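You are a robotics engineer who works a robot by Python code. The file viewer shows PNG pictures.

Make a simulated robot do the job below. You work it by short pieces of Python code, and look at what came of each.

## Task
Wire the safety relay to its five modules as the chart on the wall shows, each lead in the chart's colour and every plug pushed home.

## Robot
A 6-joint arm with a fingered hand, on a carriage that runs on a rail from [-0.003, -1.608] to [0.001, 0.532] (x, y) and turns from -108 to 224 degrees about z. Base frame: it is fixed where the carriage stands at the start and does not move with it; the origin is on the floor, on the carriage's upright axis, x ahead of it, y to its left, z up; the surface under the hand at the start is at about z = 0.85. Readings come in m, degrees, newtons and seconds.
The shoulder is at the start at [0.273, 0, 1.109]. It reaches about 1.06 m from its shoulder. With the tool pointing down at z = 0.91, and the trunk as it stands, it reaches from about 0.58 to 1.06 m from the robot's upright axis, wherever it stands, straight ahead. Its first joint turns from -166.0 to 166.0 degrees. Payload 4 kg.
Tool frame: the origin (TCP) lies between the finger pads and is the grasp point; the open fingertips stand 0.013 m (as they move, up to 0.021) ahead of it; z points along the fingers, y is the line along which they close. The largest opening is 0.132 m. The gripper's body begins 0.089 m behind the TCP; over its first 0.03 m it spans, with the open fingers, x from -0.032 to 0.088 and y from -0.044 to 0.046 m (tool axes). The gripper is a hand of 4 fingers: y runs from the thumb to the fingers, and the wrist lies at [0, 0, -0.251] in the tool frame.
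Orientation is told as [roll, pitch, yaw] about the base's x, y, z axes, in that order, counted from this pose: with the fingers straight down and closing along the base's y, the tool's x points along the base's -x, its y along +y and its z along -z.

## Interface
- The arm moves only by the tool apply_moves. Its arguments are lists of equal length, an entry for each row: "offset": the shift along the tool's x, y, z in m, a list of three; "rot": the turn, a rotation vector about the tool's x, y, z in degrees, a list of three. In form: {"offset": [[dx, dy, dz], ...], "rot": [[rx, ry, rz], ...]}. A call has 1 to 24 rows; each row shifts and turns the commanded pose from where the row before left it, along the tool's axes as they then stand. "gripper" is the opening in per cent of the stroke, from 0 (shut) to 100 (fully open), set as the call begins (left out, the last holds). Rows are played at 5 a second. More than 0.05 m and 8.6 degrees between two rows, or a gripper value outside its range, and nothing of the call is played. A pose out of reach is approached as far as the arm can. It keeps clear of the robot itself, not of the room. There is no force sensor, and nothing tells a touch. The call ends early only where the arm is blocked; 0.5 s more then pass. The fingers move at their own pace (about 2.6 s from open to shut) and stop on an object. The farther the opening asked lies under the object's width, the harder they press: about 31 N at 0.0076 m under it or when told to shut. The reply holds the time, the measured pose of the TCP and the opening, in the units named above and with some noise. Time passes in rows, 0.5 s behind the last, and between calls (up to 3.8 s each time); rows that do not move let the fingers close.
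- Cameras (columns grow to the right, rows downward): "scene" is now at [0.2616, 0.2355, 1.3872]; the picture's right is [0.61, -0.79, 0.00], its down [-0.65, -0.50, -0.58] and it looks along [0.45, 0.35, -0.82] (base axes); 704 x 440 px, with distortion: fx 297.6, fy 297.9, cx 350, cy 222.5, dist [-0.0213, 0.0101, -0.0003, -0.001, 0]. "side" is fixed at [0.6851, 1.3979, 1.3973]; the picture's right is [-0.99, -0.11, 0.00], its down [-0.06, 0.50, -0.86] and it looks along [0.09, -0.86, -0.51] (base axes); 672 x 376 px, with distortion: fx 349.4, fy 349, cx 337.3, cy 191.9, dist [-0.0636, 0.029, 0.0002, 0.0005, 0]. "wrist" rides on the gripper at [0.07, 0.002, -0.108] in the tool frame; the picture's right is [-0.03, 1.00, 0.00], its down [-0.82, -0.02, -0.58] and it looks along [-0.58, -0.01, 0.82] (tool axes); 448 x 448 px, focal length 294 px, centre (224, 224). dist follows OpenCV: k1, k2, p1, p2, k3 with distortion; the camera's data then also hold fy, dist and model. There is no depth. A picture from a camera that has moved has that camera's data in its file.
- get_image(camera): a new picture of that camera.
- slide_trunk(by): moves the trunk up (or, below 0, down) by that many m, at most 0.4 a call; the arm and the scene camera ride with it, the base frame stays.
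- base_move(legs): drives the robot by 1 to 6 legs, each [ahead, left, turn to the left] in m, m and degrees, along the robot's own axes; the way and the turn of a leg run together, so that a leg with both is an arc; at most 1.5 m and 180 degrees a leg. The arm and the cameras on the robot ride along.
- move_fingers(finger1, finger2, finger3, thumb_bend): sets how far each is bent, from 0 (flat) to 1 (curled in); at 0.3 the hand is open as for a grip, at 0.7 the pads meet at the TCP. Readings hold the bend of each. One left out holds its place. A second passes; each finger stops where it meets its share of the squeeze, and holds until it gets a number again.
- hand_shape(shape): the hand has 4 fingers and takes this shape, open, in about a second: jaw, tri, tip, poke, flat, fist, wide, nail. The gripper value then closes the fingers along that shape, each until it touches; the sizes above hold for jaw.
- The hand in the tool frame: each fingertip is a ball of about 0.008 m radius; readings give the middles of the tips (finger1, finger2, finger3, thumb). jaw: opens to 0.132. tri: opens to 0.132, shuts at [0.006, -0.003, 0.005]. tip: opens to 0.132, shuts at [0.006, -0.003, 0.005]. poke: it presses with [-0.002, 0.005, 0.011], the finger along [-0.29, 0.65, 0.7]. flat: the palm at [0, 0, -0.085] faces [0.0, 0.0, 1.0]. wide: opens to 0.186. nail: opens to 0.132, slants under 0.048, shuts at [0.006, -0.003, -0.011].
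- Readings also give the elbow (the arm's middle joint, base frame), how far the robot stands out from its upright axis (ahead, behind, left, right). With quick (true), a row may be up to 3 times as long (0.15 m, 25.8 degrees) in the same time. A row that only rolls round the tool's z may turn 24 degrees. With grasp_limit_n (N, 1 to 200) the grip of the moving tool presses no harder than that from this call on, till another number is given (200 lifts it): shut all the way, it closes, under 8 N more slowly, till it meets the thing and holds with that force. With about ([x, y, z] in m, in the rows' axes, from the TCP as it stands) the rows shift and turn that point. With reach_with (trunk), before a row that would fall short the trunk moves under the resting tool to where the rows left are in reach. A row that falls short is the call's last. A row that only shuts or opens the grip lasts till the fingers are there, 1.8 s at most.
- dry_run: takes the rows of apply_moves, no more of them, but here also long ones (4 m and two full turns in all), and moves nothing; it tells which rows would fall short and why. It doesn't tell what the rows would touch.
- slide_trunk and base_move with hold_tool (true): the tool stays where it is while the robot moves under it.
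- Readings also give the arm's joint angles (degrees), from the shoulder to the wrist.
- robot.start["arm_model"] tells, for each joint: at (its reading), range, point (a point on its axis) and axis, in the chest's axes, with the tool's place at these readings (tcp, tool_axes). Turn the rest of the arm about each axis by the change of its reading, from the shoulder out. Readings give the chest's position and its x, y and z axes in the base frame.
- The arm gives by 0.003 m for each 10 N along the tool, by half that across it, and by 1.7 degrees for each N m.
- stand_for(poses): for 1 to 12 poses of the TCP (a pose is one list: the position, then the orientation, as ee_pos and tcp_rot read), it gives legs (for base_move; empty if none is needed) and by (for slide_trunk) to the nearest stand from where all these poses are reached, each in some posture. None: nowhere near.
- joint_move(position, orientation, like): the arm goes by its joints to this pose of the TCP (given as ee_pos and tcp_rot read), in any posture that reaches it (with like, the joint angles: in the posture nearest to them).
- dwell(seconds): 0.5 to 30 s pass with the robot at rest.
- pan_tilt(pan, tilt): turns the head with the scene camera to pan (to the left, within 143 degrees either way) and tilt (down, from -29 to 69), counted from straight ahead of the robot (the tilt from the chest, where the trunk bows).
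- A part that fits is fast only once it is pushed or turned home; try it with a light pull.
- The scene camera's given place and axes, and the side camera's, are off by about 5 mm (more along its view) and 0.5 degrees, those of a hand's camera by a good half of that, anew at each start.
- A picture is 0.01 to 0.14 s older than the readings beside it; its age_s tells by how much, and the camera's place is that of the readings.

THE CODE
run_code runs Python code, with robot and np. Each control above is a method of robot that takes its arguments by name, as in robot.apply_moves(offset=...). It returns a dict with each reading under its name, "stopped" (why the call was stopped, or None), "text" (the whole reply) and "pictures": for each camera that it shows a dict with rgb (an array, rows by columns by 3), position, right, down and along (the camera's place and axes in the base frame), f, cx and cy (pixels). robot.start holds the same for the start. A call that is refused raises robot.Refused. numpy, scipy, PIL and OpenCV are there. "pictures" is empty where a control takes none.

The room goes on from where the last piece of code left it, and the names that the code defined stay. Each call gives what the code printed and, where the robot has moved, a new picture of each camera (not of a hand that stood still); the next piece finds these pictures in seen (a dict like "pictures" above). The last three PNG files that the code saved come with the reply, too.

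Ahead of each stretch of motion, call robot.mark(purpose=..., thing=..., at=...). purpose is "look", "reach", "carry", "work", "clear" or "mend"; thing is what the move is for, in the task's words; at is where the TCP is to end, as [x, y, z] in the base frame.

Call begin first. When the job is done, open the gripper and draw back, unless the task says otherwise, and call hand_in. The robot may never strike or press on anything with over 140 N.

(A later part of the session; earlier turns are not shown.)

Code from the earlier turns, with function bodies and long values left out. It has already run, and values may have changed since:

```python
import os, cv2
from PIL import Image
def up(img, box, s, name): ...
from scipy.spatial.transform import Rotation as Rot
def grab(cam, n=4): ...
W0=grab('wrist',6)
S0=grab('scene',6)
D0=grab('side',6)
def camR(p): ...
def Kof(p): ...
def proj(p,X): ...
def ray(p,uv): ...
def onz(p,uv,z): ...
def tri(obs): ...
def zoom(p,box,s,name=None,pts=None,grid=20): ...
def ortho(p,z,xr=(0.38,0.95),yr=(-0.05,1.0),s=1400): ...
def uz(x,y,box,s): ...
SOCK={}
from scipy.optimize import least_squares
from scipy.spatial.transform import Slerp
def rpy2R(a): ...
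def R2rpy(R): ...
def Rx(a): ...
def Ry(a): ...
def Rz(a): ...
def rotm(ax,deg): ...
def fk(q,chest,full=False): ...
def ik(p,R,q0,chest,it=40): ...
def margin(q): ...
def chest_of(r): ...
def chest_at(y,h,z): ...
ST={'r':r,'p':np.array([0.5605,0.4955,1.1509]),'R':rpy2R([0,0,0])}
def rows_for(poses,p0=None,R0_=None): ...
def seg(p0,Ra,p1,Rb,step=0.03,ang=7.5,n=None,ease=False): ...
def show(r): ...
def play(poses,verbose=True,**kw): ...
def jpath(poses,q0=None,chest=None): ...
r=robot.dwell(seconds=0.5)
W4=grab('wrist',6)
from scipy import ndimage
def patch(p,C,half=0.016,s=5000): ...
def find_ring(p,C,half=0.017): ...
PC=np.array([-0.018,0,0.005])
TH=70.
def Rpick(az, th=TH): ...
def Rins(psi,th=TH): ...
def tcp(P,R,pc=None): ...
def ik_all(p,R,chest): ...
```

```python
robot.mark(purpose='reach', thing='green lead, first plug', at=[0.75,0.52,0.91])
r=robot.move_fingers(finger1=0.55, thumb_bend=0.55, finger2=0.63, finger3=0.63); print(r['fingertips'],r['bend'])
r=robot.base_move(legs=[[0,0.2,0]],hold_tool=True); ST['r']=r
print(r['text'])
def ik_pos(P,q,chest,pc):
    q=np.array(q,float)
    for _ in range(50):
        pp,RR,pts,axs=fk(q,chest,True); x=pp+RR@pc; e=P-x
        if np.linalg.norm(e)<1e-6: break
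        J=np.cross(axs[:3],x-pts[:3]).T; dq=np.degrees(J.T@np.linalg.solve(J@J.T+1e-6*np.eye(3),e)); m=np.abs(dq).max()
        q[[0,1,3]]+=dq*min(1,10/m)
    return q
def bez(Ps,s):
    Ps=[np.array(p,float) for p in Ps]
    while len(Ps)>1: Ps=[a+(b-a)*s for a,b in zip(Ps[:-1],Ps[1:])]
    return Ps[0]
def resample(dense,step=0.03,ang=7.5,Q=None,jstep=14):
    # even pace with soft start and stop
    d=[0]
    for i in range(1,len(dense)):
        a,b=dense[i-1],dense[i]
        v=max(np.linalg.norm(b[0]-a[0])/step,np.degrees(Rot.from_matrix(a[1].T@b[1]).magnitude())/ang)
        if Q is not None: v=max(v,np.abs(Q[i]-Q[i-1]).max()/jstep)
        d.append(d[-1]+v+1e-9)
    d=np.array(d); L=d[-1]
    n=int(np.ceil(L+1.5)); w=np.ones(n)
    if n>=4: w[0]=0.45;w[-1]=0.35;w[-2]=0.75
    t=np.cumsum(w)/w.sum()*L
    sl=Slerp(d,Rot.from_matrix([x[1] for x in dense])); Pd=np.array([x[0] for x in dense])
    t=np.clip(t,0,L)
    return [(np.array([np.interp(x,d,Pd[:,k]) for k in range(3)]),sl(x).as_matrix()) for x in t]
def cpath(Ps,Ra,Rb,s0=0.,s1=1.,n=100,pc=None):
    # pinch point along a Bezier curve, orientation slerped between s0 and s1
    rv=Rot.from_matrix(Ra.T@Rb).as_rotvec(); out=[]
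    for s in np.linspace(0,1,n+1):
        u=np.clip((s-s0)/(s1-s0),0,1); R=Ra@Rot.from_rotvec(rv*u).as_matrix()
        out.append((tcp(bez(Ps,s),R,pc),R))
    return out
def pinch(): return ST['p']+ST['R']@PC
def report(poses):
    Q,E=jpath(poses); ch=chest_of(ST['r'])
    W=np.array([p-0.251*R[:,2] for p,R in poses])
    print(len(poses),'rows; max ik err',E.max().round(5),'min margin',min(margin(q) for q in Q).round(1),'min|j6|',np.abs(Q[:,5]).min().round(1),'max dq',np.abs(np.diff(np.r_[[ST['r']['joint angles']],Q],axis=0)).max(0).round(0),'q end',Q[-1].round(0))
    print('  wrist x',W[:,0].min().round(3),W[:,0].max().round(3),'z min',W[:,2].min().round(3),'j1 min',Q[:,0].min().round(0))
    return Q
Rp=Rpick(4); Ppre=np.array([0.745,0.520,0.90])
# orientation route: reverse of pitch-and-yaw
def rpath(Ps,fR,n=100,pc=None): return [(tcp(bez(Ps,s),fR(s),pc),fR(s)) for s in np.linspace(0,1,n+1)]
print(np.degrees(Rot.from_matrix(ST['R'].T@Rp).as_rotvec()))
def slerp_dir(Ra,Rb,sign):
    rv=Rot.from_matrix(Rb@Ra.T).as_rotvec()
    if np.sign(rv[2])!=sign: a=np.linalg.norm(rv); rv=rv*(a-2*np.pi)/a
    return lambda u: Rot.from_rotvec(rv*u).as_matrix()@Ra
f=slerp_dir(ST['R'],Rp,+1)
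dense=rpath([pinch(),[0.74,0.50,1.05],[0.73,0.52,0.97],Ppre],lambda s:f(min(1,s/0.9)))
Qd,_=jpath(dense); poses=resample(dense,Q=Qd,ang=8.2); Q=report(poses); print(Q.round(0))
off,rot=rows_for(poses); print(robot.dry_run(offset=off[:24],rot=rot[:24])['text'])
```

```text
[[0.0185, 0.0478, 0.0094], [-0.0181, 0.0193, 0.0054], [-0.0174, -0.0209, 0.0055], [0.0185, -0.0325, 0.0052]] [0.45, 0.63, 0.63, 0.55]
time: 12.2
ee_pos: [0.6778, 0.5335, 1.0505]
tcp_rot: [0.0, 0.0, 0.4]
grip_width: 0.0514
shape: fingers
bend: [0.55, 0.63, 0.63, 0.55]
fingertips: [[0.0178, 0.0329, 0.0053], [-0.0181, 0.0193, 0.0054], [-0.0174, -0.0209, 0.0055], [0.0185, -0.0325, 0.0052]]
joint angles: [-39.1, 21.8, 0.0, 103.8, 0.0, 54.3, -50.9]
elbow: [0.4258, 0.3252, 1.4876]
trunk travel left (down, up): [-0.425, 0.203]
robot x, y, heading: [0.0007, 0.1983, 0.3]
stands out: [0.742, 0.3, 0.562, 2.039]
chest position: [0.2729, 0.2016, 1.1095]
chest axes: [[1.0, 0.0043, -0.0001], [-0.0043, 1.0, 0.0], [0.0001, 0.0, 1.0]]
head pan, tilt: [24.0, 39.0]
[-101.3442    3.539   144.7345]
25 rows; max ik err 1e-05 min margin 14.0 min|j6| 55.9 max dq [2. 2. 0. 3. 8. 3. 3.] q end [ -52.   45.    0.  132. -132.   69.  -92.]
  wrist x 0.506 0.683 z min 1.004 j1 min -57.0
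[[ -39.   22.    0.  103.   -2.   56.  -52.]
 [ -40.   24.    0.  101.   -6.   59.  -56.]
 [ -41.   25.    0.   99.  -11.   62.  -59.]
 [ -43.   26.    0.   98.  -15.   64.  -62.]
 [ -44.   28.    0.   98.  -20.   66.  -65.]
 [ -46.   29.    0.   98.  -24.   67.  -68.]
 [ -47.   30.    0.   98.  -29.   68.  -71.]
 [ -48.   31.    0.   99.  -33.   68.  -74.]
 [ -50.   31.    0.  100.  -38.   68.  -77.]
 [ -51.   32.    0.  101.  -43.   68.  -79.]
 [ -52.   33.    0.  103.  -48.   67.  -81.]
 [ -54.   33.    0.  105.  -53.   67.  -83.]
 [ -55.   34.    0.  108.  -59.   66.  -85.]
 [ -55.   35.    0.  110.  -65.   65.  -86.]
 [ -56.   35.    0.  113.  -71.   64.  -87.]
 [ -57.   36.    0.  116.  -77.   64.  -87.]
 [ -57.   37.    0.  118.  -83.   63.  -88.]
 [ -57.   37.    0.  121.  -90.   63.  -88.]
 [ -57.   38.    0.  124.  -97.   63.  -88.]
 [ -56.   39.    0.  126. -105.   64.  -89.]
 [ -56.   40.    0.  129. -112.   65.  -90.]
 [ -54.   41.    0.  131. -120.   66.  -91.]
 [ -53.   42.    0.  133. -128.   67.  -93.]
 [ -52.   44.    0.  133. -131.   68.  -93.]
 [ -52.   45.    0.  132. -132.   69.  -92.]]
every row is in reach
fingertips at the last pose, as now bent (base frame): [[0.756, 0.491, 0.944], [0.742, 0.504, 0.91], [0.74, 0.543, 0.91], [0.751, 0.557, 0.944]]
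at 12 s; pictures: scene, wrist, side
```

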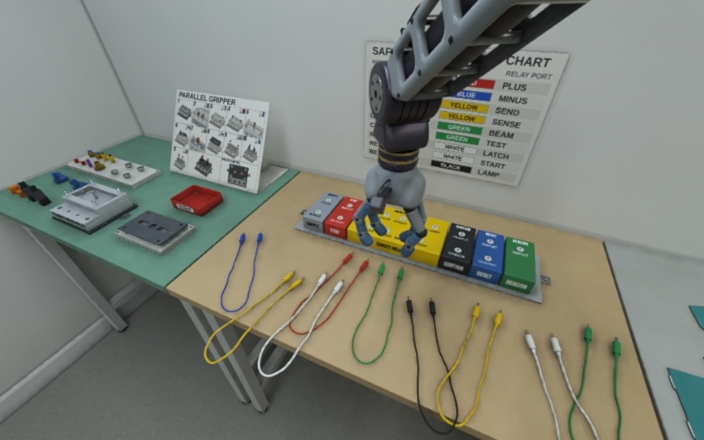

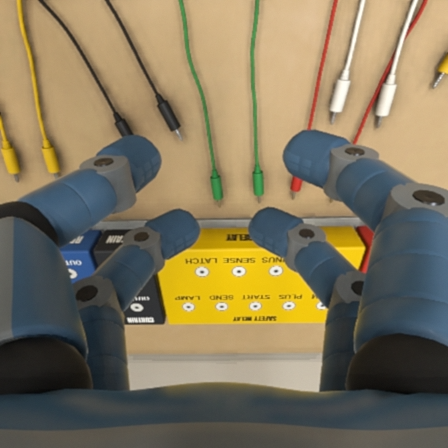

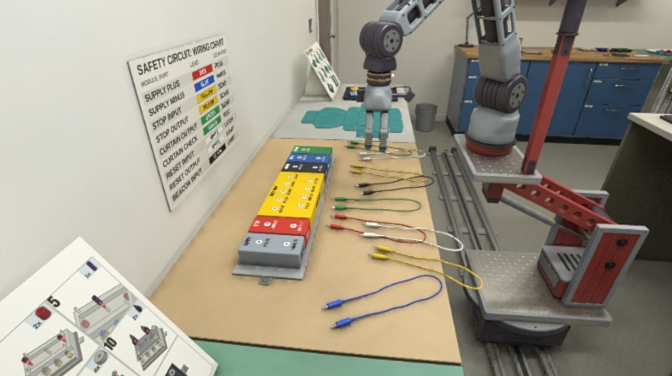

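```python
def sync():
    ST['p']=np.array(ST['r']['ee_pos']); ST['R']=rpy2R(ST['r']['tcp_rot'])
sync()
def look(n=3,cams=('wrist',)):
    out=[]
    for c in cams:
        d=grab(c,n); d['st']={k:v for k,v in ST['r'].items() if k!='pictures'}; d['cmd']=(ST['p'].copy(),ST['R'].copy()); out.append(d)
    return out[0] if len(out)==1 else out
W5,S5=look(3,('wrist','scene'))
def rings(p,thr=0.8,pr=True,ref=None):
    out={}
    for k,C in (ref or SOCK).items():
        Xc=(C-p['position'])@camR(p)
        if Xc[2]<0.05: continue
        f=find_ring(p,C)
        if f and f['score']>thr:
            out[k]=f
            if pr: print(k,f['X'],'d mm',np.round((f['X']-C)[:2]*1e3,2),round(f['score'],2),np.round(f['dring'],2))
    return out
for k in SOCK: SOCK[k]=np.r_[SOCK[k][:2]+[-0.002,0.004],0.898]
rings(W5)
f=slerp_dir(ST['R'],Rp,+1)
dense=rpath([pinch(),[0.74,0.50,1.05],[0.73,0.52,0.97],Ppre],lambda s:f(min(1,s/0.9)))
poses=resample(dense,ang=8.0); report(poses)
robot.mark(purpose='reach', thing='green lead, first plug', at=poses[-1][0].tolist())
r=play(poses)
W6,S6,D6=look(3,('wrist','scene','side'))
rings(W6)
zoom(W6,(0,0,448,448),2,'a.png',grid=50)
u=proj(D6,Ppre)[0]; zoom(D6,(u[0]-50,u[1]-70,u[0]+150,u[1]+50),6,'b.png')
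```

```text
PLUS [0.9294 0.6142 0.898 ] d mm [ 0.16 -0.61] 0.95 [ 0.36 -0.01]
START [0.9292 0.5691 0.898 ] d mm [-0.85 -0.44] 0.94 [ 0.15 -0.04]
SEND [0.9292 0.5239 0.898 ] d mm [-0.94 -0.99] 0.95 [0.46 0.01]
LAMP [0.9289 0.4788 0.898 ] d mm [-1.48 -0.52] 0.94 [ 0.32 -0.12]
MINUS [0.8643 0.5918 0.898 ] d mm [ 1.45 -3.45] 0.96 [0.45 0.15]
SENSE [0.864  0.5466 0.898 ] d mm [-0.92 -0.83] 0.96 [0.08 0.17]
LATCH [0.8639 0.5014 0.898 ] d mm [-1.13 -0.53] 0.96 [0.27 0.07]
cur_out [0.9287 0.4086 0.898 ] d mm [-1.93 -0.42] 0.96 [ 0.27 -0.22]
26 rows; max ik err 1e-05 min margin 13.9 min|j6| 55.9 max dq [2. 2. 0. 3. 7. 3. 3.] q end [ -52.   45.    0.  132. -132.   69.  -92.]
  wrist x 0.506 0.681 z min 1.004 j1 min -57.0
t 18.5 stopped None pos [0.7462 0.5194 0.9186] err mm [-0.3 -0.7 -0. ] rot err [-0.07 -0.    0.01] w 0.0513 bend [0.55, 0.63, 0.63, 0.55]
   tips [[0.0178, 0.0329, 0.0053], [-0.0181, 0.0193, 0.0054], [-0.0174, -0.0209, 0.0055], [0.0185, -0.0325, 0.0052]] q [-51.5, 45.4, 0.0, 132.6, -131.8, 68.7, -91.6] chest [0.2729, 0.2015, 1.1095]
at 19 s; pictures: scene, wrist, side, a.png, b.png
```

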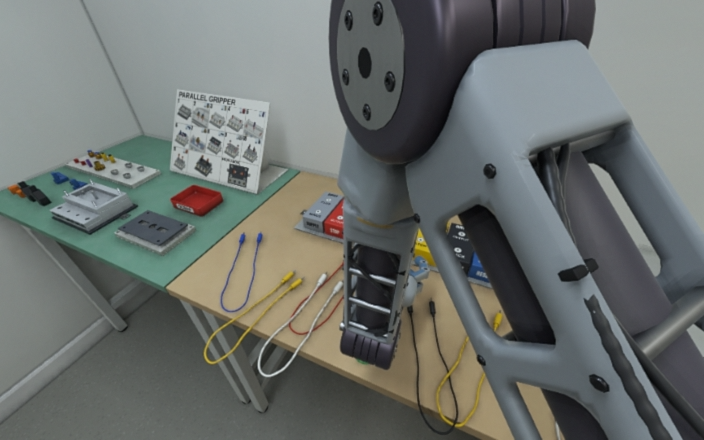

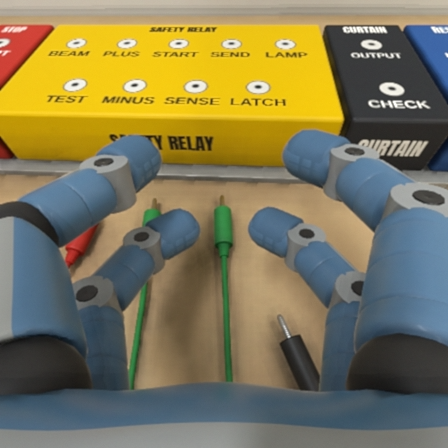

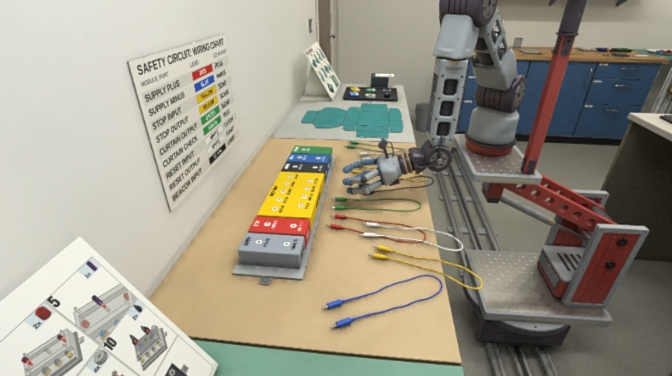

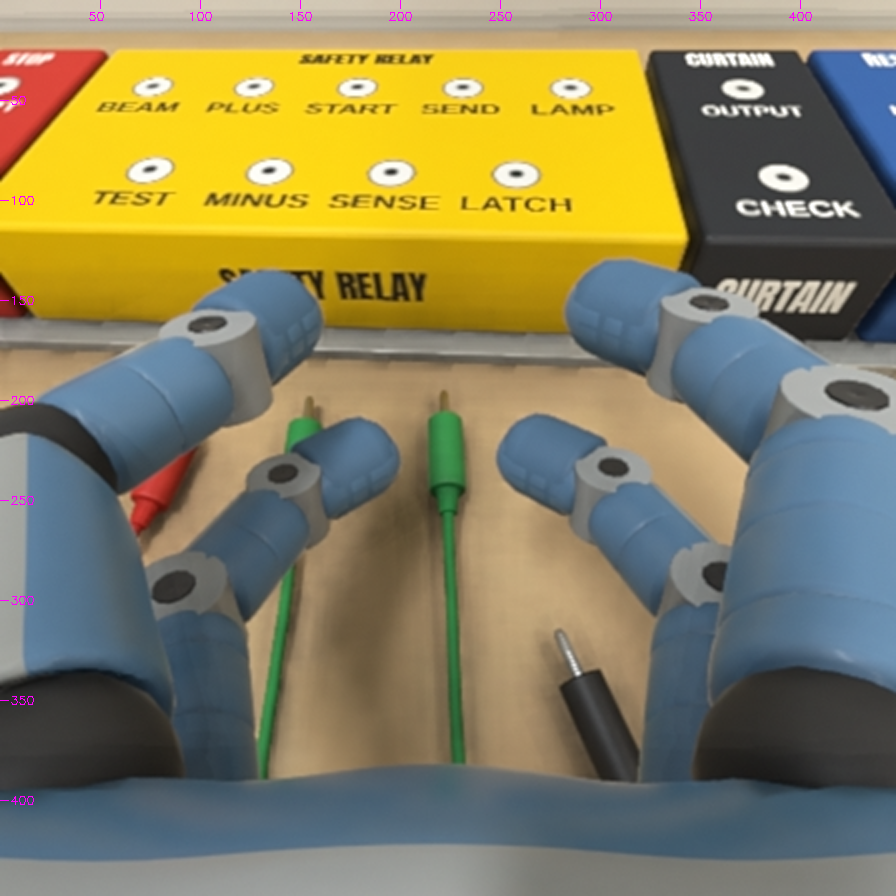

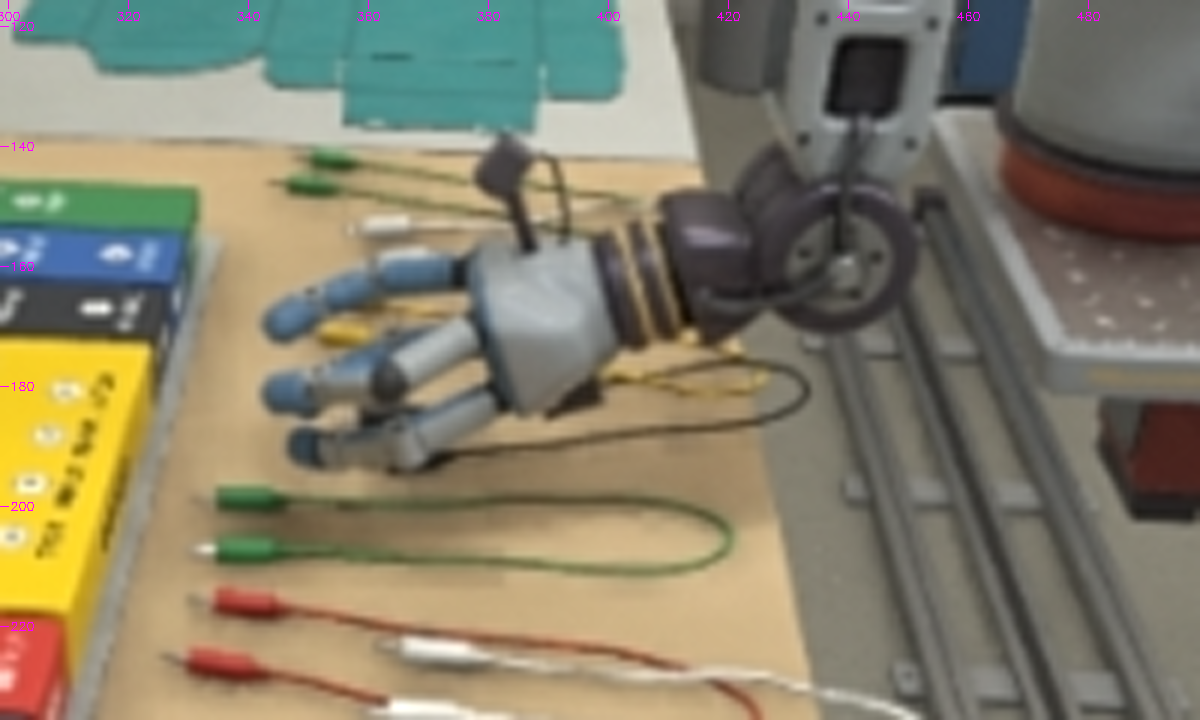

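```python
seed6=dict(BEAM=(153,87),PLUS=(254,86),START=(357,87),SEND=(463,87),LAMP=(570,88),TEST=(150,169),MINUS=(269,170),SENSE=(391,172),LATCH=(515,174),cur_out=(742,89),cur_check=(783,177))
ref6={k:onz(W6,uz(*v,(0,0),2),0.898)[0] for k,v in seed6.items()}
o6=rings(W6,ref=ref6,thr=0.7)
OBS=[]
for p,o in ((W0,rings(W0,pr=False,thr=0.89)),(W4,rings(W4,pr=False,thr=0.9)),(W5,rings(W5,pr=False,thr=0.9)),(W6,o6)):
    OBS.append((p,{k:v['uv'] for k,v in o.items()}))
# board model
LAY=dict(sup_plus=(1,0.228),sup_minus=(0,0.228),stop_in=(1,0.16),stop_out=(0,0.16),BEAM=(1,0.09),PLUS=(1,0.045),START=(1,0),SEND=(1,-0.045),LAMP=(1,-0.09),TEST=(0,0.0675),MINUS=(0,0.0225),SENSE=(0,-0.0225),LATCH=(0,-0.0675),cur_out=(1,-0.16),cur_check=(0,-0.16),res_in=(1,-0.23),res_out=(0,-0.23),bea_in=(1,-0.30))
LAY['sup_plus']=(1,0.23);LAY['sup_minus']=(0,0.23)
def board(b):
    x0,y0,z0,yaw,rowd,sc=b
    return {k:np.array([x0,y0,z0])+Rz(yaw)@np.array([(v[0]-1)*rowd,v[1]*sc,0]) for k,v in LAY.items()}
def corr(p,he,dv=None):
    q=dict(p); Rc=camR(p); q['position']=p['position']+Rc@he[:3]; q['R']=Rc@Rot.from_rotvec(np.radians(he[3:6])).as_matrix(); q['f']=p['f']*(1+he[6])
    if dv is not None:
        piv=np.array(p['st']['ee_pos']) if 'st' in p else p['position']+0.13*Rc[:,2]
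        dR=Rot.from_rotvec(np.radians(dv[3:])).as_matrix(); q['position']=piv+dR@(q['position']-piv)+dv[:3]; q['R']=dR@q['R']
    return q
def ba(OBS,extra=None,pr=True):
    n=len(OBS)
    def res(x):
        B=board(x[:6]); he=x[6:13]; out=[he[:3]/0.003,he[3:6]/0.35,[he[6]/0.003],[(x[5]-1)/0.002,(x[4]-0.065)/0.0002]]
        for i,(p,o) in enumerate(OBS):
            dv=x[13+6*i:19+6*i]; q=corr(p,he,dv); out+=[dv[:3]/0.0004,dv[3:]/0.08]
            if o: out.append((proj(q,[B[k] for k in o])-np.array(list(o.values()))).ravel()/0.15)
        if extra: out.append(extra(x))
        return np.concatenate(out)
    x0=np.r_[0.931,0.568,0.898,0,0.065,1,np.zeros(7+6*n)]
    s=least_squares(res,x0,x_scale='jac',loss='soft_l1',f_scale=2); C=np.linalg.inv(s.jac.T@s.jac); sd=np.sqrt(np.diag(C))
    if pr:
        print('board',s.x[:6],'sd',sd[:6]); print('he',s.x[6:13],'sd',sd[6:13],'cost',s.cost)
        B=board(s.x[:6])
        for i,(p,o) in enumerate(OBS):
            dv=s.x[13+6*i:19+6*i]; e=proj(corr(p,s.x[6:13],dv),[B[k] for k in o])-np.array(list(o.values())) if o else np.zeros((1,2))
            print(p['id'],len(o),'dv',np.round(dv[:3]*1e3,2),np.round(dv[3:],2),'rms',np.sqrt((e**2).mean()).round(2))
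    return s.x
X=ba(OBS)
# camera in tool frame according to readings
for p in (W5,W6):
    Rt=rpy2R(p['st']['tcp_rot']); print(Rt.T@(p['position']-p['st']['ee_pos']),(Rt.T@camR(p)).T.round(4).tolist())
tips=np.array(W6['st']['fingertips']); Rt=rpy2R(W6['st']['tcp_rot'])
zoom(W6,(120,110,330,290),5,'a.png',pts=proj(corr(W6,X[6:13]),tips@Rt.T+W6['st']['ee_pos']))
```

```text
BEAM [0.9492 0.6686 0.898 ] d mm [1.37 0.76] 0.92 [0.57 0.36]
PLUS [0.9494 0.6214 0.898 ] d mm [0.17 0.26] 0.93 [0.77 0.26]
START [0.9494 0.574  0.898 ] d mm [0.62 0.15] 0.95 [0.62 0.15]
SEND [0.9496 0.5265 0.898 ] d mm [0.37 0.28] 0.94 [0.77 0.08]
LAMP [0.9495 0.479  0.898 ] d mm [ 0.79 -0.14] 0.93 [0.59 0.06]
TEST [0.8806 0.6451 0.898 ] d mm [0.22 0.24] 0.95 [0.42 0.24]
MINUS [0.8807 0.5979 0.898 ] d mm [-0.    0.15] 0.95 [0.6  0.35]
SENSE [0.8808 0.5504 0.898 ] d mm [0.35 0.15] 0.95 [0.55 0.15]
LATCH [0.8806 0.5029 0.898 ] d mm [ 0.46 -0.34] 0.96 [0.46 0.06]
cur_out [0.9495 0.4049 0.898 ] d mm [ 0.94 -0.49] 0.91 [ 0.54 -0.29]
cur_check [0.8806 0.4051 0.898 ] d mm [ 0.19 -0.2 ] 0.94 [ 0.39 -0.2 ]
board [ 0.931   0.5699  0.9022 -0.1036  0.065   0.9992] sd [0.0018 0.0004 0.0025 0.102  0.0001 0.0016]
he [ 0.0011  0.0037  0.0001 -0.1251 -0.1122 -0.0225 -0.0028] sd [0.0004 0.0004 0.003  0.0675 0.0594 0.0889 0.0018] cost 8.695060265257277
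0 15 dv [0.09 0.19 0.17] [-0.01 -0.05  0.05] rms 0.04
13 10 dv [-0.31 -0.59  0.3 ] [-0.04  0.01 -0.08] rms 0.04
14 8 dv [ 0.07  0.32 -0.22] [0.03 0.04 0.05] rms 0.03
16 11 dv [ 0.13 -0.01 -0.25] [ 0.03 -0.   -0.02] rms 0.04
[ 0.069   0.0015 -0.1078] [[-0.0285, 0.9996, 0.0009], [-0.8157, -0.0227, -0.578], [-0.5777, -0.0172, 0.816]]
[ 0.07    0.002  -0.1089] [[-0.0254, 0.9997, 0.0021], [-0.8167, -0.0195, -0.5768], [-0.5766, -0.0164, 0.8169]]
at 19 s; pictures: a.png
```

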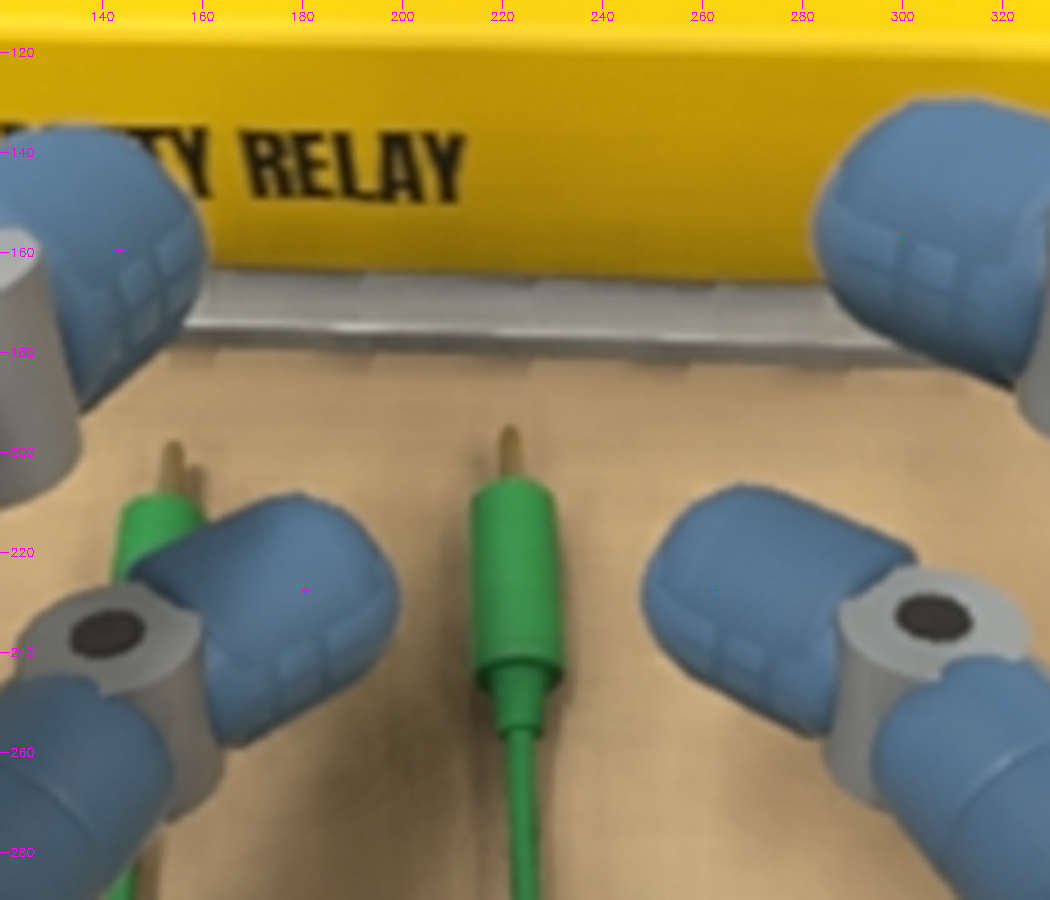

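```python
DIM=dict(rb=0.0055,L=0.028,rp=0.002,Lp=0.012,rr=0.0026,Lr=0.009)
def pproj(p,X):
    Xc=(X-p['position'])@camR(p)
    if 'dist' in p: return proj(p,X)
    return np.c_[p['cx']+p['f']*Xc[:,0]/Xc[:,2],p['cy']+p['f']*Xc[:,1]/Xc[:,2]]
def plug_pts(cam,S,a,D=DIM,parts='sfpr'):
    # silhouette points of a plug with shoulder S and axis a, with 3D tangents
    v=cam['position']-S; vp=v-a*(v@a); d=np.linalg.norm(vp); e1=vp/d; e2=np.cross(a,e1); P=[];T=[];K=[]
    def side(r,s0,s1,n,k):
        c=r/d; sn=np.sqrt(1-c*c)
        for sg in (1,-1):
            for s in np.linspace(s0,s1,n): P.append(S+a*s+r*(c*e1+sg*sn*e2)); T.append(a); K.append(k)
    def arc(r,s,angs,k):
        for t in np.radians(angs): P.append(S+a*s+r*(np.cos(t)*e1+np.sin(t)*e2)); T.append(-np.sin(t)*e1+np.cos(t)*e2); K.append(k)
    behind=(v@a)<0
    if 's' in parts: side(D['rb'],-D['L']+0.0015,-0.002,14,'s')
    if 'f' in parts: arc(D['rb'],0,np.array([-62,-52,-42,-33,33,42,52,62])+(0 if behind else 180),'f'); 
    if 'f' in parts and behind: arc(D['rb'],0,[-20,-10,0,10,20],'g')
    if 'r' in parts: arc(D['rb'],-D['L'],np.linspace(-55,55,9),'r')
    if 'p' in parts:
        side(D['rp'],0.005,D['Lp']-0.004,4,'p')
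        u=(S+a*D['Lp'])-cam['position']; u/=np.linalg.norm(u); n=a-u*(a@u); n/=np.linalg.norm(n)
        rt=0.0012
        for t in (-0.35,0,0.35): P.append(S+a*(D['Lp']-rt)+rt*(np.cos(t)*n+np.sin(t)*e2)); T.append(-np.sin(t)*n+np.cos(t)*e2); K.append('t')
    P=np.array(P);T=np.array(T); uv=pproj(cam,P); t=pproj(cam,P+1e-4*T)-uv; t/=np.linalg.norm(t,axis=1,keepdims=True)
    return uv,np.c_[-t[:,1],t[:,0]],np.array(K),P
def edges(img,uv,nr,w=3.0,mask=None):
    ts=np.arange(-w-1,w+1.01,0.25); g=uv[:,None,:]+ts[None,:,None]*nr[:,None,:]
    f=img.astype(np.float32)
    pr=cv2.remap(f,g[...,0].astype(np.float32),g[...,1].astype(np.float32),cv2.INTER_CUBIC)
    gr=np.linalg.norm(pr[:,4:]-pr[:,:-4],axis=2); tt=ts[2:-2]
    gw=gr*np.exp(-0.5*(tt/(w*0.9))**2); i=gw.argmax(1); out=np.zeros(len(uv)); st=np.zeros(len(uv))
    for k in range(len(uv)):
        j=i[k]; lo,hi=max(0,j-4),min(len(tt),j+5); ww=np.clip(gr[k,lo:hi]-0.5*gr[k,j],0,None)
        out[k]=(ww*tt[lo:hi]).sum()/max(ww.sum(),1e-9); st[k]=gr[k,j]
    ok=st>8
    if mask is not None:
        ok&=~mask[np.clip(np.round(uv[:,1]).astype(int),0,mask.shape[0]-1),np.clip(np.round(uv[:,0]).astype(int),0,mask.shape[1]-1)]
    return uv+out[:,None]*nr,ok,st
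def fmask(p,dil=3):
    h=cv2.cvtColor(p['rgb'],cv2.COLOR_RGB2HSV); m=(h[...,0]>97)&(h[...,0]<110)&(h[...,1]>60)&(h[...,1]<165)
    m=cv2.morphologyEx(m.astype(np.uint8),cv2.MORPH_OPEN,np.ones((3,3),np.uint8))
    return cv2.dilate(m,np.ones((2*dil+1,2*dil+1),np.uint8))>0
def adir(az,el): return np.array([np.cos(np.radians(el))*np.cos(np.radians(az)),np.cos(np.radians(el))*np.sin(np.radians(az)),np.sin(np.radians(el))])
def fit_model(cams,model,x0,prior=None,ws=(4,3,2,1.5),parts='sfpr',sig=0.3,masks=None):
    x=np.array(x0,float); masks=masks or [fmask(c) if c['cam']=='wrist' else None for c in cams]
    for w in ws:
        E=[]
        for c,m in zip(cams,masks):
            uv,nr,K,_=plug_pts(c,*model(x),parts=parts); e,ok,st=edges(c['rgb'],uv,nr,w,m); E.append((e,nr,ok,K))
        def res(y):
            o=[(((plug_pts(c,*model(y),parts=parts)[0]-e)*nr).sum(1)/sig)[ok] for c,(e,nr,ok,K) in zip(cams,E)]
            if prior: o.append(np.atleast_1d(prior(y)))
            return np.concatenate(o)
        s=least_squares(res,x,x_scale='jac',loss='soft_l1'); x=s.x
    try: sd=np.sqrt(np.diag(np.linalg.inv(s.jac.T@s.jac)))
    except Exception: sd=None
    return x,sd,np.sqrt(np.mean(s.fun**2))*sig,E
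def overlay(c,S,a,D=DIM,half=45,s=8,E=None,extra=None,parts='sfpr'):
    uv=plug_pts(c,S,a,D,parts)[0]; m=pproj(c,np.array([S-0.008*a]))[0]; x0,y0=int(max(0,m[0]-half)),int(max(0,m[1]-half))
    im=zoom(c,(x0,y0,x0+2*half,y0+2*half),s)
    f=lambda q:(int(round((q[0]-x0+0.5)*s-0.5)),int(round((q[1]-y0+0.5)*s-0.5)))
    for q in uv: cv2.circle(im,f(q),2,(255,0,255),-1)
    if E is not None:
        for q in E[0][E[2]]: cv2.circle(im,f(q),1,(0,255,255),-1)
    if extra is not None:
        for q in pproj(c,np.atleast_2d(extra)): cv2.drawMarker(im,f(q),(255,0,0),cv2.MARKER_CROSS,11,1)
    return im
def hcat(ims,name):
    h=max(i.shape[0] for i in ims); Image.fromarray(np.concatenate([np.pad(i,((0,h-i.shape[0]),(0,4),(0,0))) for i in ims],1)).save(name)
HE=X[6:13]; cams=[corr(OBS[i][0],HE,X[13+6*i:19+6*i]) for i in range(4)]
def m1(x): 
    D=dict(DIM,rb=x[4]*1e-3,L=x[5]*1e-3,rp=x[6]*1e-3,Lp=x[7]*1e-3); return x[:3]*1e-3,adir(x[3],0),D
S0g=onz(cams[3],[221.5,210.5],0.858)[0]; print(S0g)
x,sd,rms,E=fit_model(cams,m1,np.r_[S0g*1e3,4,5.5,28,2,12]); print(x,sd,rms)
hcat([overlay(cams[3],*m1(x),E=E[3],half=35,s=10),overlay(cams[1],*m1(x),E=E[1],half=25,s=14)],'a.png')
xg=x.copy()
# the other plugs seen in several views
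for nm,ci,uv,az in (('black',3,(291,339),25),('red r',1,(299,190),-3),('green l',1,(261,193),4)):
    Sg=onz(cams[ci],uv,xg[2]*1e-3)[0]
    cs=[cams[k] for k in ([0,1,3] if nm=='black' else [0,1])]
    x2,sd2,rms2,E2=fit_model(cs,m1,np.r_[Sg*1e3,az,xg[4:]],parts='sfp',prior=lambda y:(y[5]-28)/0.1); print(nm,x2,sd2,rms2)
```

```text
[0.7875 0.5244 0.858 ]
[788.4631 524.0636 856.1193   5.6059   6.0171  27.7807   1.853   14.1854] [0.2803 0.0449 0.4056 0.1562 0.035  0.1109 0.0849 0.1762] 0.25033844798835664
black [705.2705 482.9112 857.0858  22.5382   5.8343  28.       0.7472  13.987 ] [0.1485 0.0959 0.5288 0.1877 0.0382 0.1    0.0761 0.1258] 0.3295657137258898
Traceback (most recent call last):
  File "code15", line 83, in <module>
    x2,sd2,rms2,E2=fit_model(cs,m1,np.r_[Sg*1e3,az,xg[4:]],parts='sfp',prior=lambda y:(y[5]-28)/0.1); print(nm,x2,sd2,rms2)
                   ~~~~~~~~~^^^^^^^^^^^^^^^^^^^^^^^^^^^^^^^^^^^^^^^^^^^^^^^^^^^^^^^^^^^^^^^^^^^^^^^^
  File "code15", line 56, in fit_model
    s=least_squares(res,x,x_scale='jac',loss='soft_l1'); x=s.x
  File "code15", line 53, in res
    o=[(((plug_pts(c,*model(y),parts=parts)[0]-e)*nr).sum(1)/sig)[ok] for c,(e,nr,ok,K) in zip(cams,E)]
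          ~~~~~~~~~~~~~~~~~~~~~~~~~~~~~~~~~~~~^~
ValueError: operands could not be broadcast together with shapes (47,2) (52,2)
at 19 s; pictures: a.png
```

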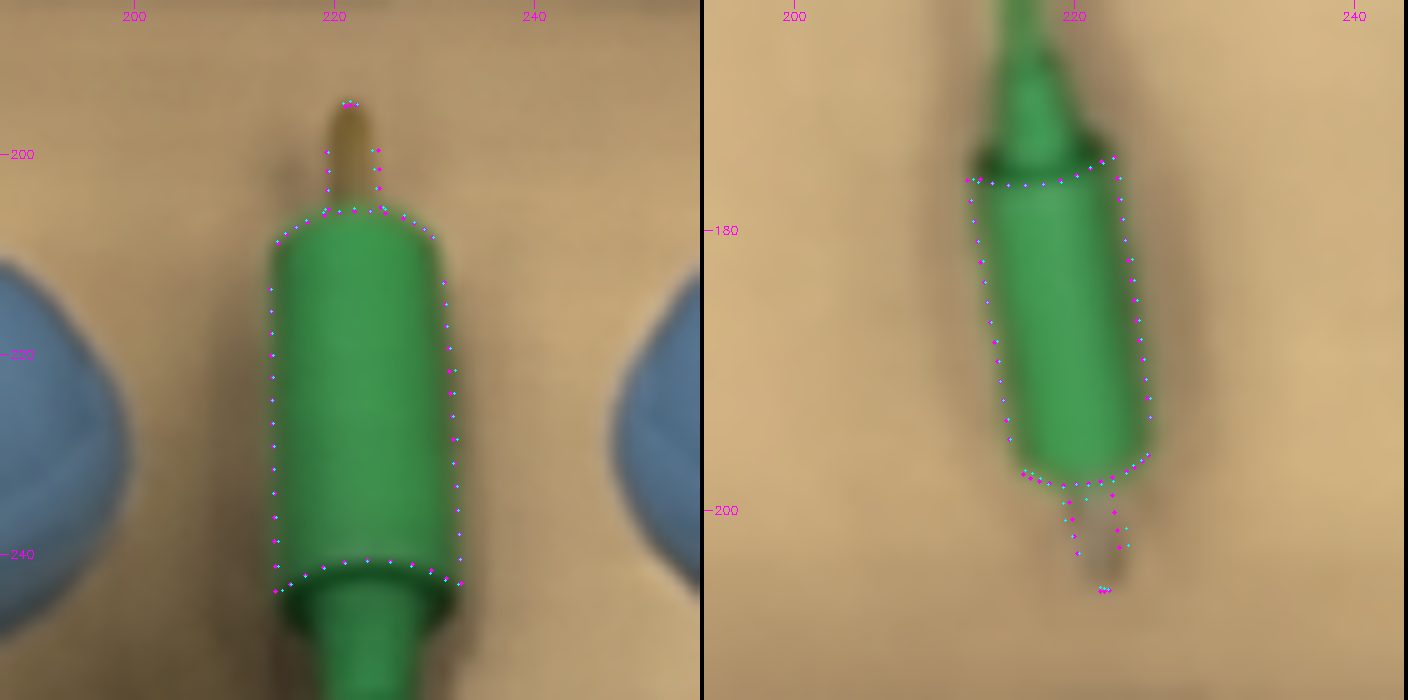

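```python
DIM.update(rb=0.0058,L=0.028,rp=0.0019,Lp=0.014)
def plug_pts(cam,S,a,D=DIM,parts='sfpr'):
    v=cam['position']-S; vp=v-a*(v@a); d=np.linalg.norm(vp); e1=vp/d; e2=np.cross(a,e1); P=[];T=[];K=[]
    def side(r,s0,s1,n,k):
        c=r/d; sn=np.sqrt(1-c*c)
        for sg in (1,-1):
            for s in np.linspace(s0,s1,n): P.append(S+a*s+r*(c*e1+sg*sn*e2)); T.append(a); K.append(k)
    def arc(r,s,angs,k):
        for t in np.radians(angs): P.append(S+a*s+r*(np.cos(t)*e1+np.sin(t)*e2)); T.append(-np.sin(t)*e1+np.cos(t)*e2); K.append(k)
    if 's' in parts: side(D['rb'],-D['L']+0.0015,-0.002,14,'s')
    if 'f' in parts: arc(D['rb'],0,[-62,-52,-42,-33,-20,-10,0,10,20,33,42,52,62],'f')
    if 'r' in parts: arc(D['rb'],-D['L'],np.linspace(-55,55,9),'r')
    if 'p' in parts:
        side(D['rp'],0.0065,D['Lp']-0.0035,3,'p')
        u=(S+a*D['Lp'])-cam['position']; u/=np.linalg.norm(u); n=a-u*(a@u); n/=np.linalg.norm(n); rt=0.0012
        for t in (-0.35,0,0.35): P.append(S+a*(D['Lp']-rt)+rt*(np.cos(t)*n+np.sin(t)*e2)); T.append(-np.sin(t)*n+np.cos(t)*e2); K.append('t')
    P=np.array(P);T=np.array(T); uv=pproj(cam,P); t=pproj(cam,P+1e-4*T)-uv; t/=np.linalg.norm(t,axis=1,keepdims=True)
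    return uv,np.c_[-t[:,1],t[:,0]],np.array(K),P
def res0(x):
    B=board(x[:6]); he=x[6:13]; out=[he[:3]/0.003,he[3:6]/0.35,[he[6]/0.003],[(x[5]-1)/0.002,(x[4]-0.065)/0.0002]]
    for p,o in OBS: out.append((proj(corr(p,he),[B[k] for k in o])-np.array(list(o.values()))).ravel()/0.15)
    return np.concatenate(out)
s=least_squares(res0,X[:13],x_scale='jac'); print(s.x,s.cost,np.round(s.fun[9:]*0.15,2))
for p in (W5,W6):
    pp,RR=fk(np.array(p['st']['joint angles']),chest_of(p['st'])); print('fk',RR.T@(p['position']-pp),'cmd',p['cmd'][1].T@(p['position']-p['cmd'][0]))
print(rpy2R([0,0,0]).T@(W0['position']-np.array([0.5605,0.4955,1.1509])), W4['position'])
d=ray(D6,[[391,185.5],[398,182]])
for k in d:
    P=D6['position']+k*(0.525-D6['position'][1])/k[1]; print(P, ST['R'].T@(P-ST['p']))
tp=np.array(W6['st']['fingertips'])@Rt.T+W6['st']['ee_pos']
zoom(D6,(330,130,450,220),10,'a.png',pts=np.r_[proj(D6,tp),proj(D6,[xg[:3]*1e-3])])
```

```text
[ 0.9332  0.5705  0.9008 -0.0026  0.0654  1.0052  0.0009  0.003   0.0023 -0.2678 -0.0551 -0.0833 -0.0084] 217.42815125634797 [ 0.13 -0.14  0.06  0.06  0.15 -0.06  0.17 -0.05  0.15  0.04  0.18  0.02  0.14  0.12  0.18 -0.02  0.16  0.09  0.17  0.05  0.21  0.13  0.11  0.2   0.17  0.11  0.09  0.2
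  0.26  0.22 -0.51  0.19 -0.67 -0.03 -0.64  0.04 -0.59 -0.06 -0.63  0.02 -0.62  0.18 -0.65  0.08 -0.7   0.15 -0.62 -0.01 -0.99  0.08  0.48 -0.28  0.54 -0.24  0.65 -0.3
  0.71 -0.22  0.59 -0.12  0.63 -0.05  0.66 -0.03  0.85 -0.21 -0.12 -0.33  0.01 -0.16  0.05 -0.13  0.06  0.04  0.02  0.07 -0.11 -0.16  0.06  0.01  0.13  0.12  0.12  0.07
 -0.17  0.15 -0.08  0.24]
fk [ 0.0692  0.001  -0.1077] cmd [ 0.069   0.0015 -0.1078]
fk [ 0.0702  0.0017 -0.1085] cmd [ 0.0698  0.0026 -0.1092]
[ 0.0681  0.0018 -0.1069] [0.6112 0.5332 1.1576]
[0.6276 0.525  0.9129] [-0.0458 -0.0132 -0.1091]
[0.609  0.525  0.9254] [-0.0404 -0.0145 -0.1308]
at 19 s; pictures: a.png
```

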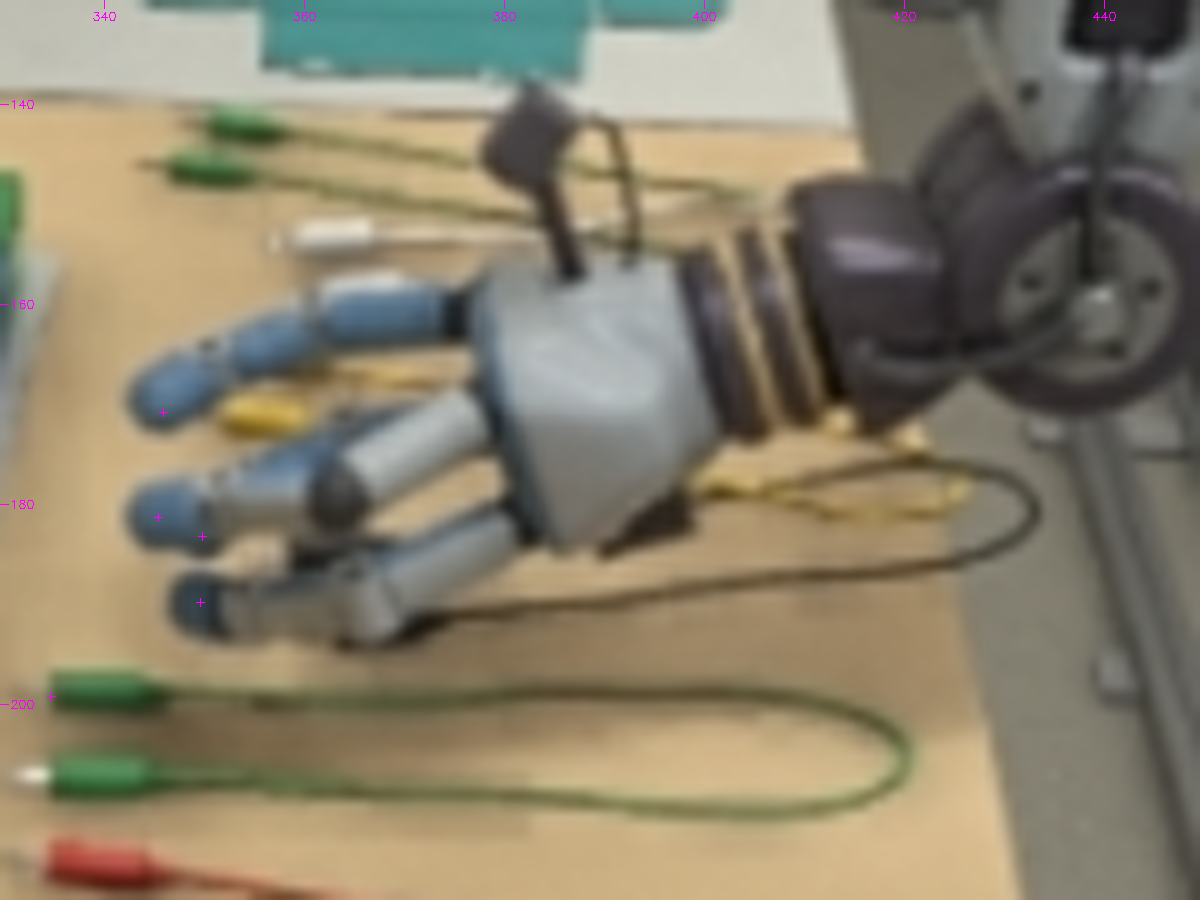

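```python
# camera in the tool frame (nominal, averaged) and corrected
TCp0=np.array([0.0690,0.0018,-0.1080]); TCR0=Rot.from_matrix([rpy2R(p['st']['tcp_rot']).T@camR(p) for p in (W5,W6)]+[rpy2R([0,0,0]).T@camR(W0)]).mean().as_matrix()
def set_he(he):
    global HE,TCp,TCR
    HE=np.array(he); TCp=TCp0+TCR0@HE[:3]; TCR=TCR0@Rot.from_rotvec(np.radians(HE[3:6])).as_matrix()
set_he(X[6:13]); print(TCp)
def toolcam(p):   # the wrist picture with its camera in the tool frame
    return dict(rgb=p['rgb'],position=TCp,R=TCR,f=p['f']*(1+HE[6]),cx=p['cx'],cy=p['cy'],cam='wrist')
def cmdcam(p):    # the wrist picture with its camera placed by the commanded pose
    P,R=p['cmd']; return dict(rgb=p['rgb'],position=P+R@TCp,R=R@TCR,f=p['f']*(1+HE[6]),cx=p['cx'],cy=p['cy'],cam='wrist',id=p['id'])
BRD=X[:6].copy(); SOCK=board(BRD)
ZP=0.8563
c=cmdcam(W6); print(c['position']-cams[3]['position'])
def m_flat(x): return np.r_[x[:2]*1e-3,ZP],adir(x[2],0)
x,sd,rms,E=fit_model([c],m_flat,[788.4,524,5.6]); print(x,rms)
S,a=m_flat(x); G=0.023
Pg=S-G*a; Pg[2]=0.8585; Rg=Rpick(x[2])
dense=cpath([pinch(),np.r_[Pg[:2],0.885],Pg],ST['R'],Rg,0,0.6)
poses=resample(dense,step=0.012); report(poses)
robot.mark(purpose='reach', thing='green lead, first plug', at=poses[-1][0].tolist())
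r=play(poses)
W7,D7=look(3,('wrist','side'))
c=cmdcam(W7); x7,sd,rms,E=fit_model([c],lambda x:(x[:3]*1e-3,adir(x[3],0)),np.r_[S*1e3,x[2]]); print(x7,sd,rms)
Image.fromarray(overlay(c,x7[:3]*1e-3,adir(x7[3],0),E=E[0],half=60,s=7,extra=pinch())).save('a.png')
zoom(D7,(320,150,450,230),9,'b.png')
```

```text
[ 0.0659  0.0028 -0.1101]
[ 0.0006  0.0009 -0.0009]
[788.6141 524.9818   5.7321] 0.257469292157299
6 rows; max ik err 0.0 min margin 15.0 min|j6| 68.6 max dq [1. 2. 0. 1. 2. 1. 1.] q end [ -49.   52.    0.  129. -137.   70.  -90.]
  wrist x 0.515 0.532 z min 0.963 j1 min -51.0
t 20.0 stopped None pos [0.7663 0.5225 0.8771] err mm [-0.9 -0.3 -0. ] rot err [-0.   -0.3  -0.03] w 0.0513 bend [0.55, 0.63, 0.63, 0.55]
   tips [[0.0178, 0.0329, 0.0053], [-0.0181, 0.0193, 0.0054], [-0.0174, -0.0209, 0.0055], [0.0185, -0.0325, 0.0052]] q [-48.7, 52.1, 0.0, 128.6, -137.0, 70.7, -89.5] chest [0.2727, 0.2015, 1.1096]
[787.53   524.4751 856.6524   5.4066] [0.2738 0.0624 0.3425 0.1888] 0.3195503024747917
at 20 s; pictures: scene, wrist, side, a.png, b.png
```

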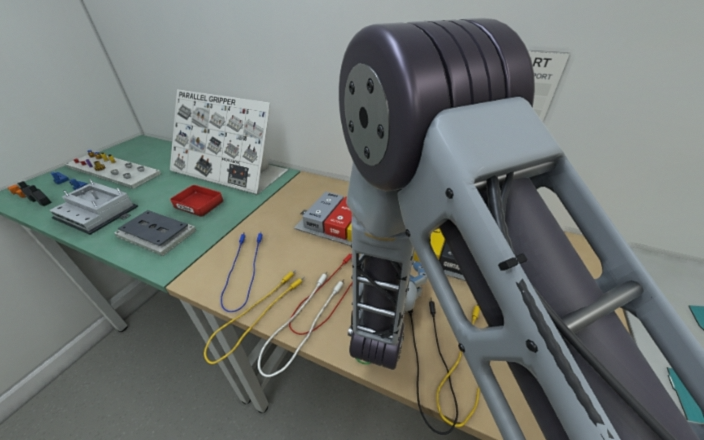

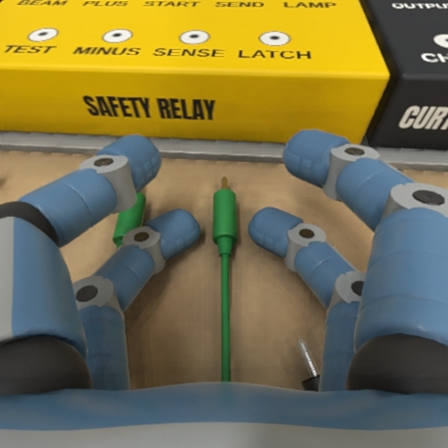

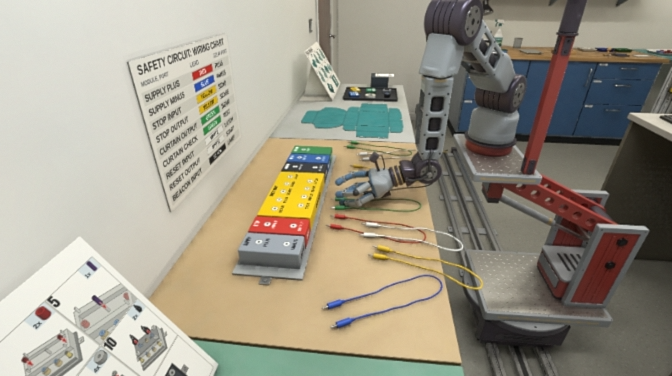

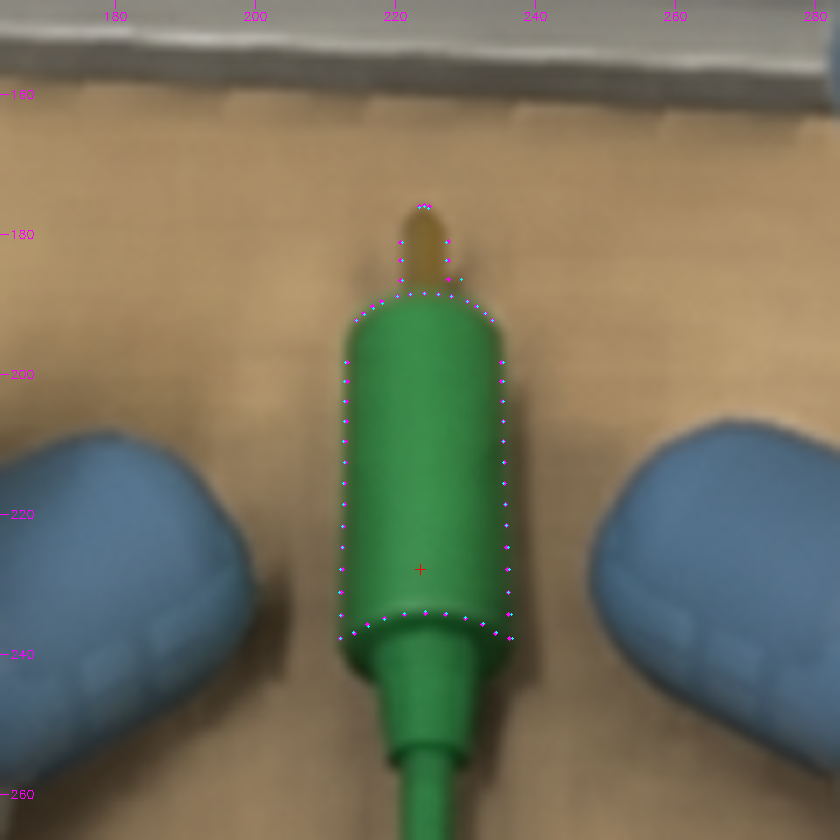

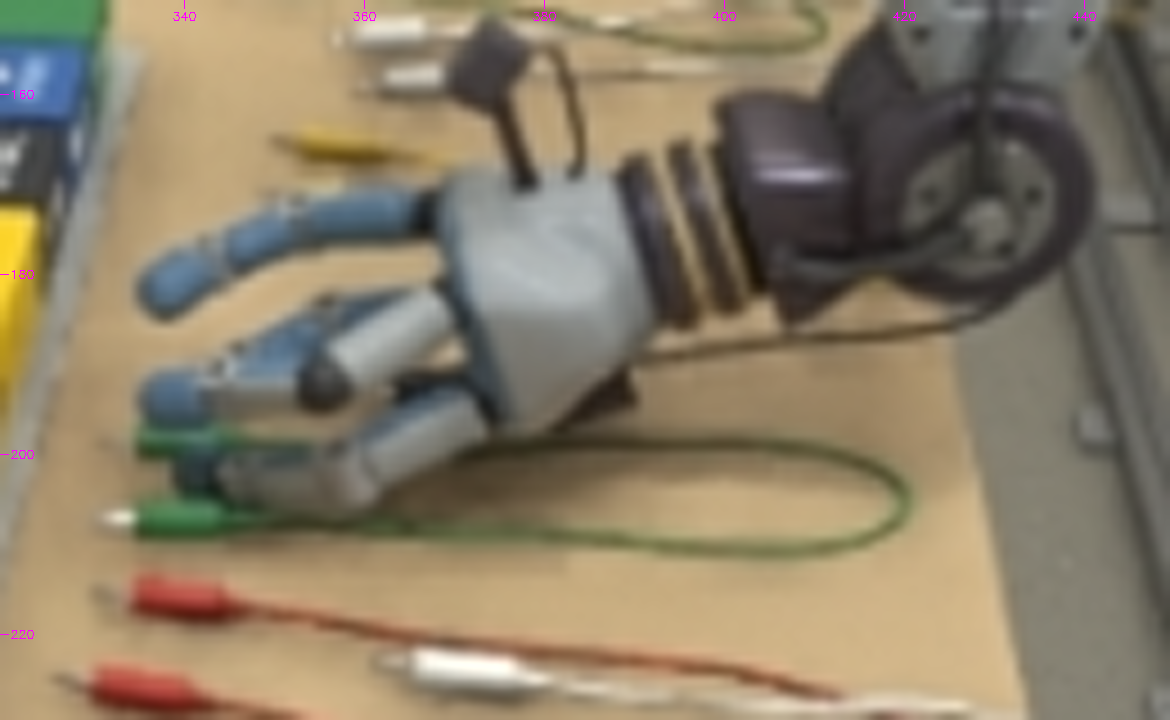

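```python
robot.mark(purpose='reach', thing='green lead, first plug', at=ST['p'].tolist())
r=robot.move_fingers(finger2=0.72,finger3=0.72); ST['r']=r; show(r)
W8=look(3)
def hand_axis(pit,yaw):  # plug axis in the tool frame: pit from z toward x, yaw toward y
    p,y=np.radians(pit),np.radians(yaw); return np.array([np.sin(p)*np.cos(y),np.sin(y),np.cos(p)*np.cos(y)])
def m_hand(x):  # g: shoulder ahead of the pinch, y: sideways, h: off the pinch line toward the camera side (mm), pitch, yaw
    a=hand_axis(x[3],x[4]); n=np.array([np.cos(np.radians(x[3])),0,-np.sin(np.radians(x[3]))])
    return PC+np.array([0,x[1]*1e-3,0])+n*x[2]*1e-3+a*x[0]*1e-3,a
def inhand(W,x0,sig=(2,2,1.0,5,5),name=None,pr=True,parts='sfpr',ws=(4,3,2,1.5)):
    c=toolcam(W); x0=np.array(x0,float)
    x,sd,rms,E=fit_model([c],m_hand,x0,prior=lambda y:(y-x0)/np.array(sig),parts=parts,ws=ws)
    S,a=m_hand(x)
    if pr: print('in hand g,y,h,pitch,yaw',x.round(2),'sd',sd.round(2),'rms',round(rms,2),'tip',((S+a*DIM['Lp'])*1e3).round(2))
    im=overlay(c,S,a,E=E[0],half=55,s=7,extra=PC,parts=parts)
    if name: Image.fromarray(im).save(name)
    return x,im
x7h,i7=inhand(W7,[22,0,-2,20,0],sig=(3,3,3,0.3,5))
x8,i8=inhand(W8,x7h,sig=(3,3,3,3,5)); hcat([i7,i8],'a.png')
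```

```text
t 21.2 stopped None pos [0.7664 0.5225 0.8768] err mm [-0.8 -0.3 -0.3] rot err [-0.   -0.3   0.07] w 0.0513 bend [0.55, 0.63, 0.64, 0.55]
   tips [[0.0178, 0.0329, 0.0053], [-0.018, 0.0179, 0.0083], [-0.018, -0.0153, 0.0071], [0.0185, -0.0325, 0.0052]] q [-48.7, 52.0, 0.0, 128.7, -137.0, 70.6, -89.6] chest [0.2726, 0.2015, 1.1096]
in hand g,y,h,pitch,yaw [21.04  0.31 -0.69 19.26  0.25] sd [0.47 0.04 0.62 0.35 0.18] rms 0.3 tip [-7.1   0.46 38.3 ]
in hand g,y,h,pitch,yaw [22.28  0.67 -1.58 19.23  0.31] sd [0.47 0.04 0.63 0.36 0.17] rms 0.19 tip [-7.54  0.87 39.78]
at 21 s; pictures: scene, wrist, side, a.png
```

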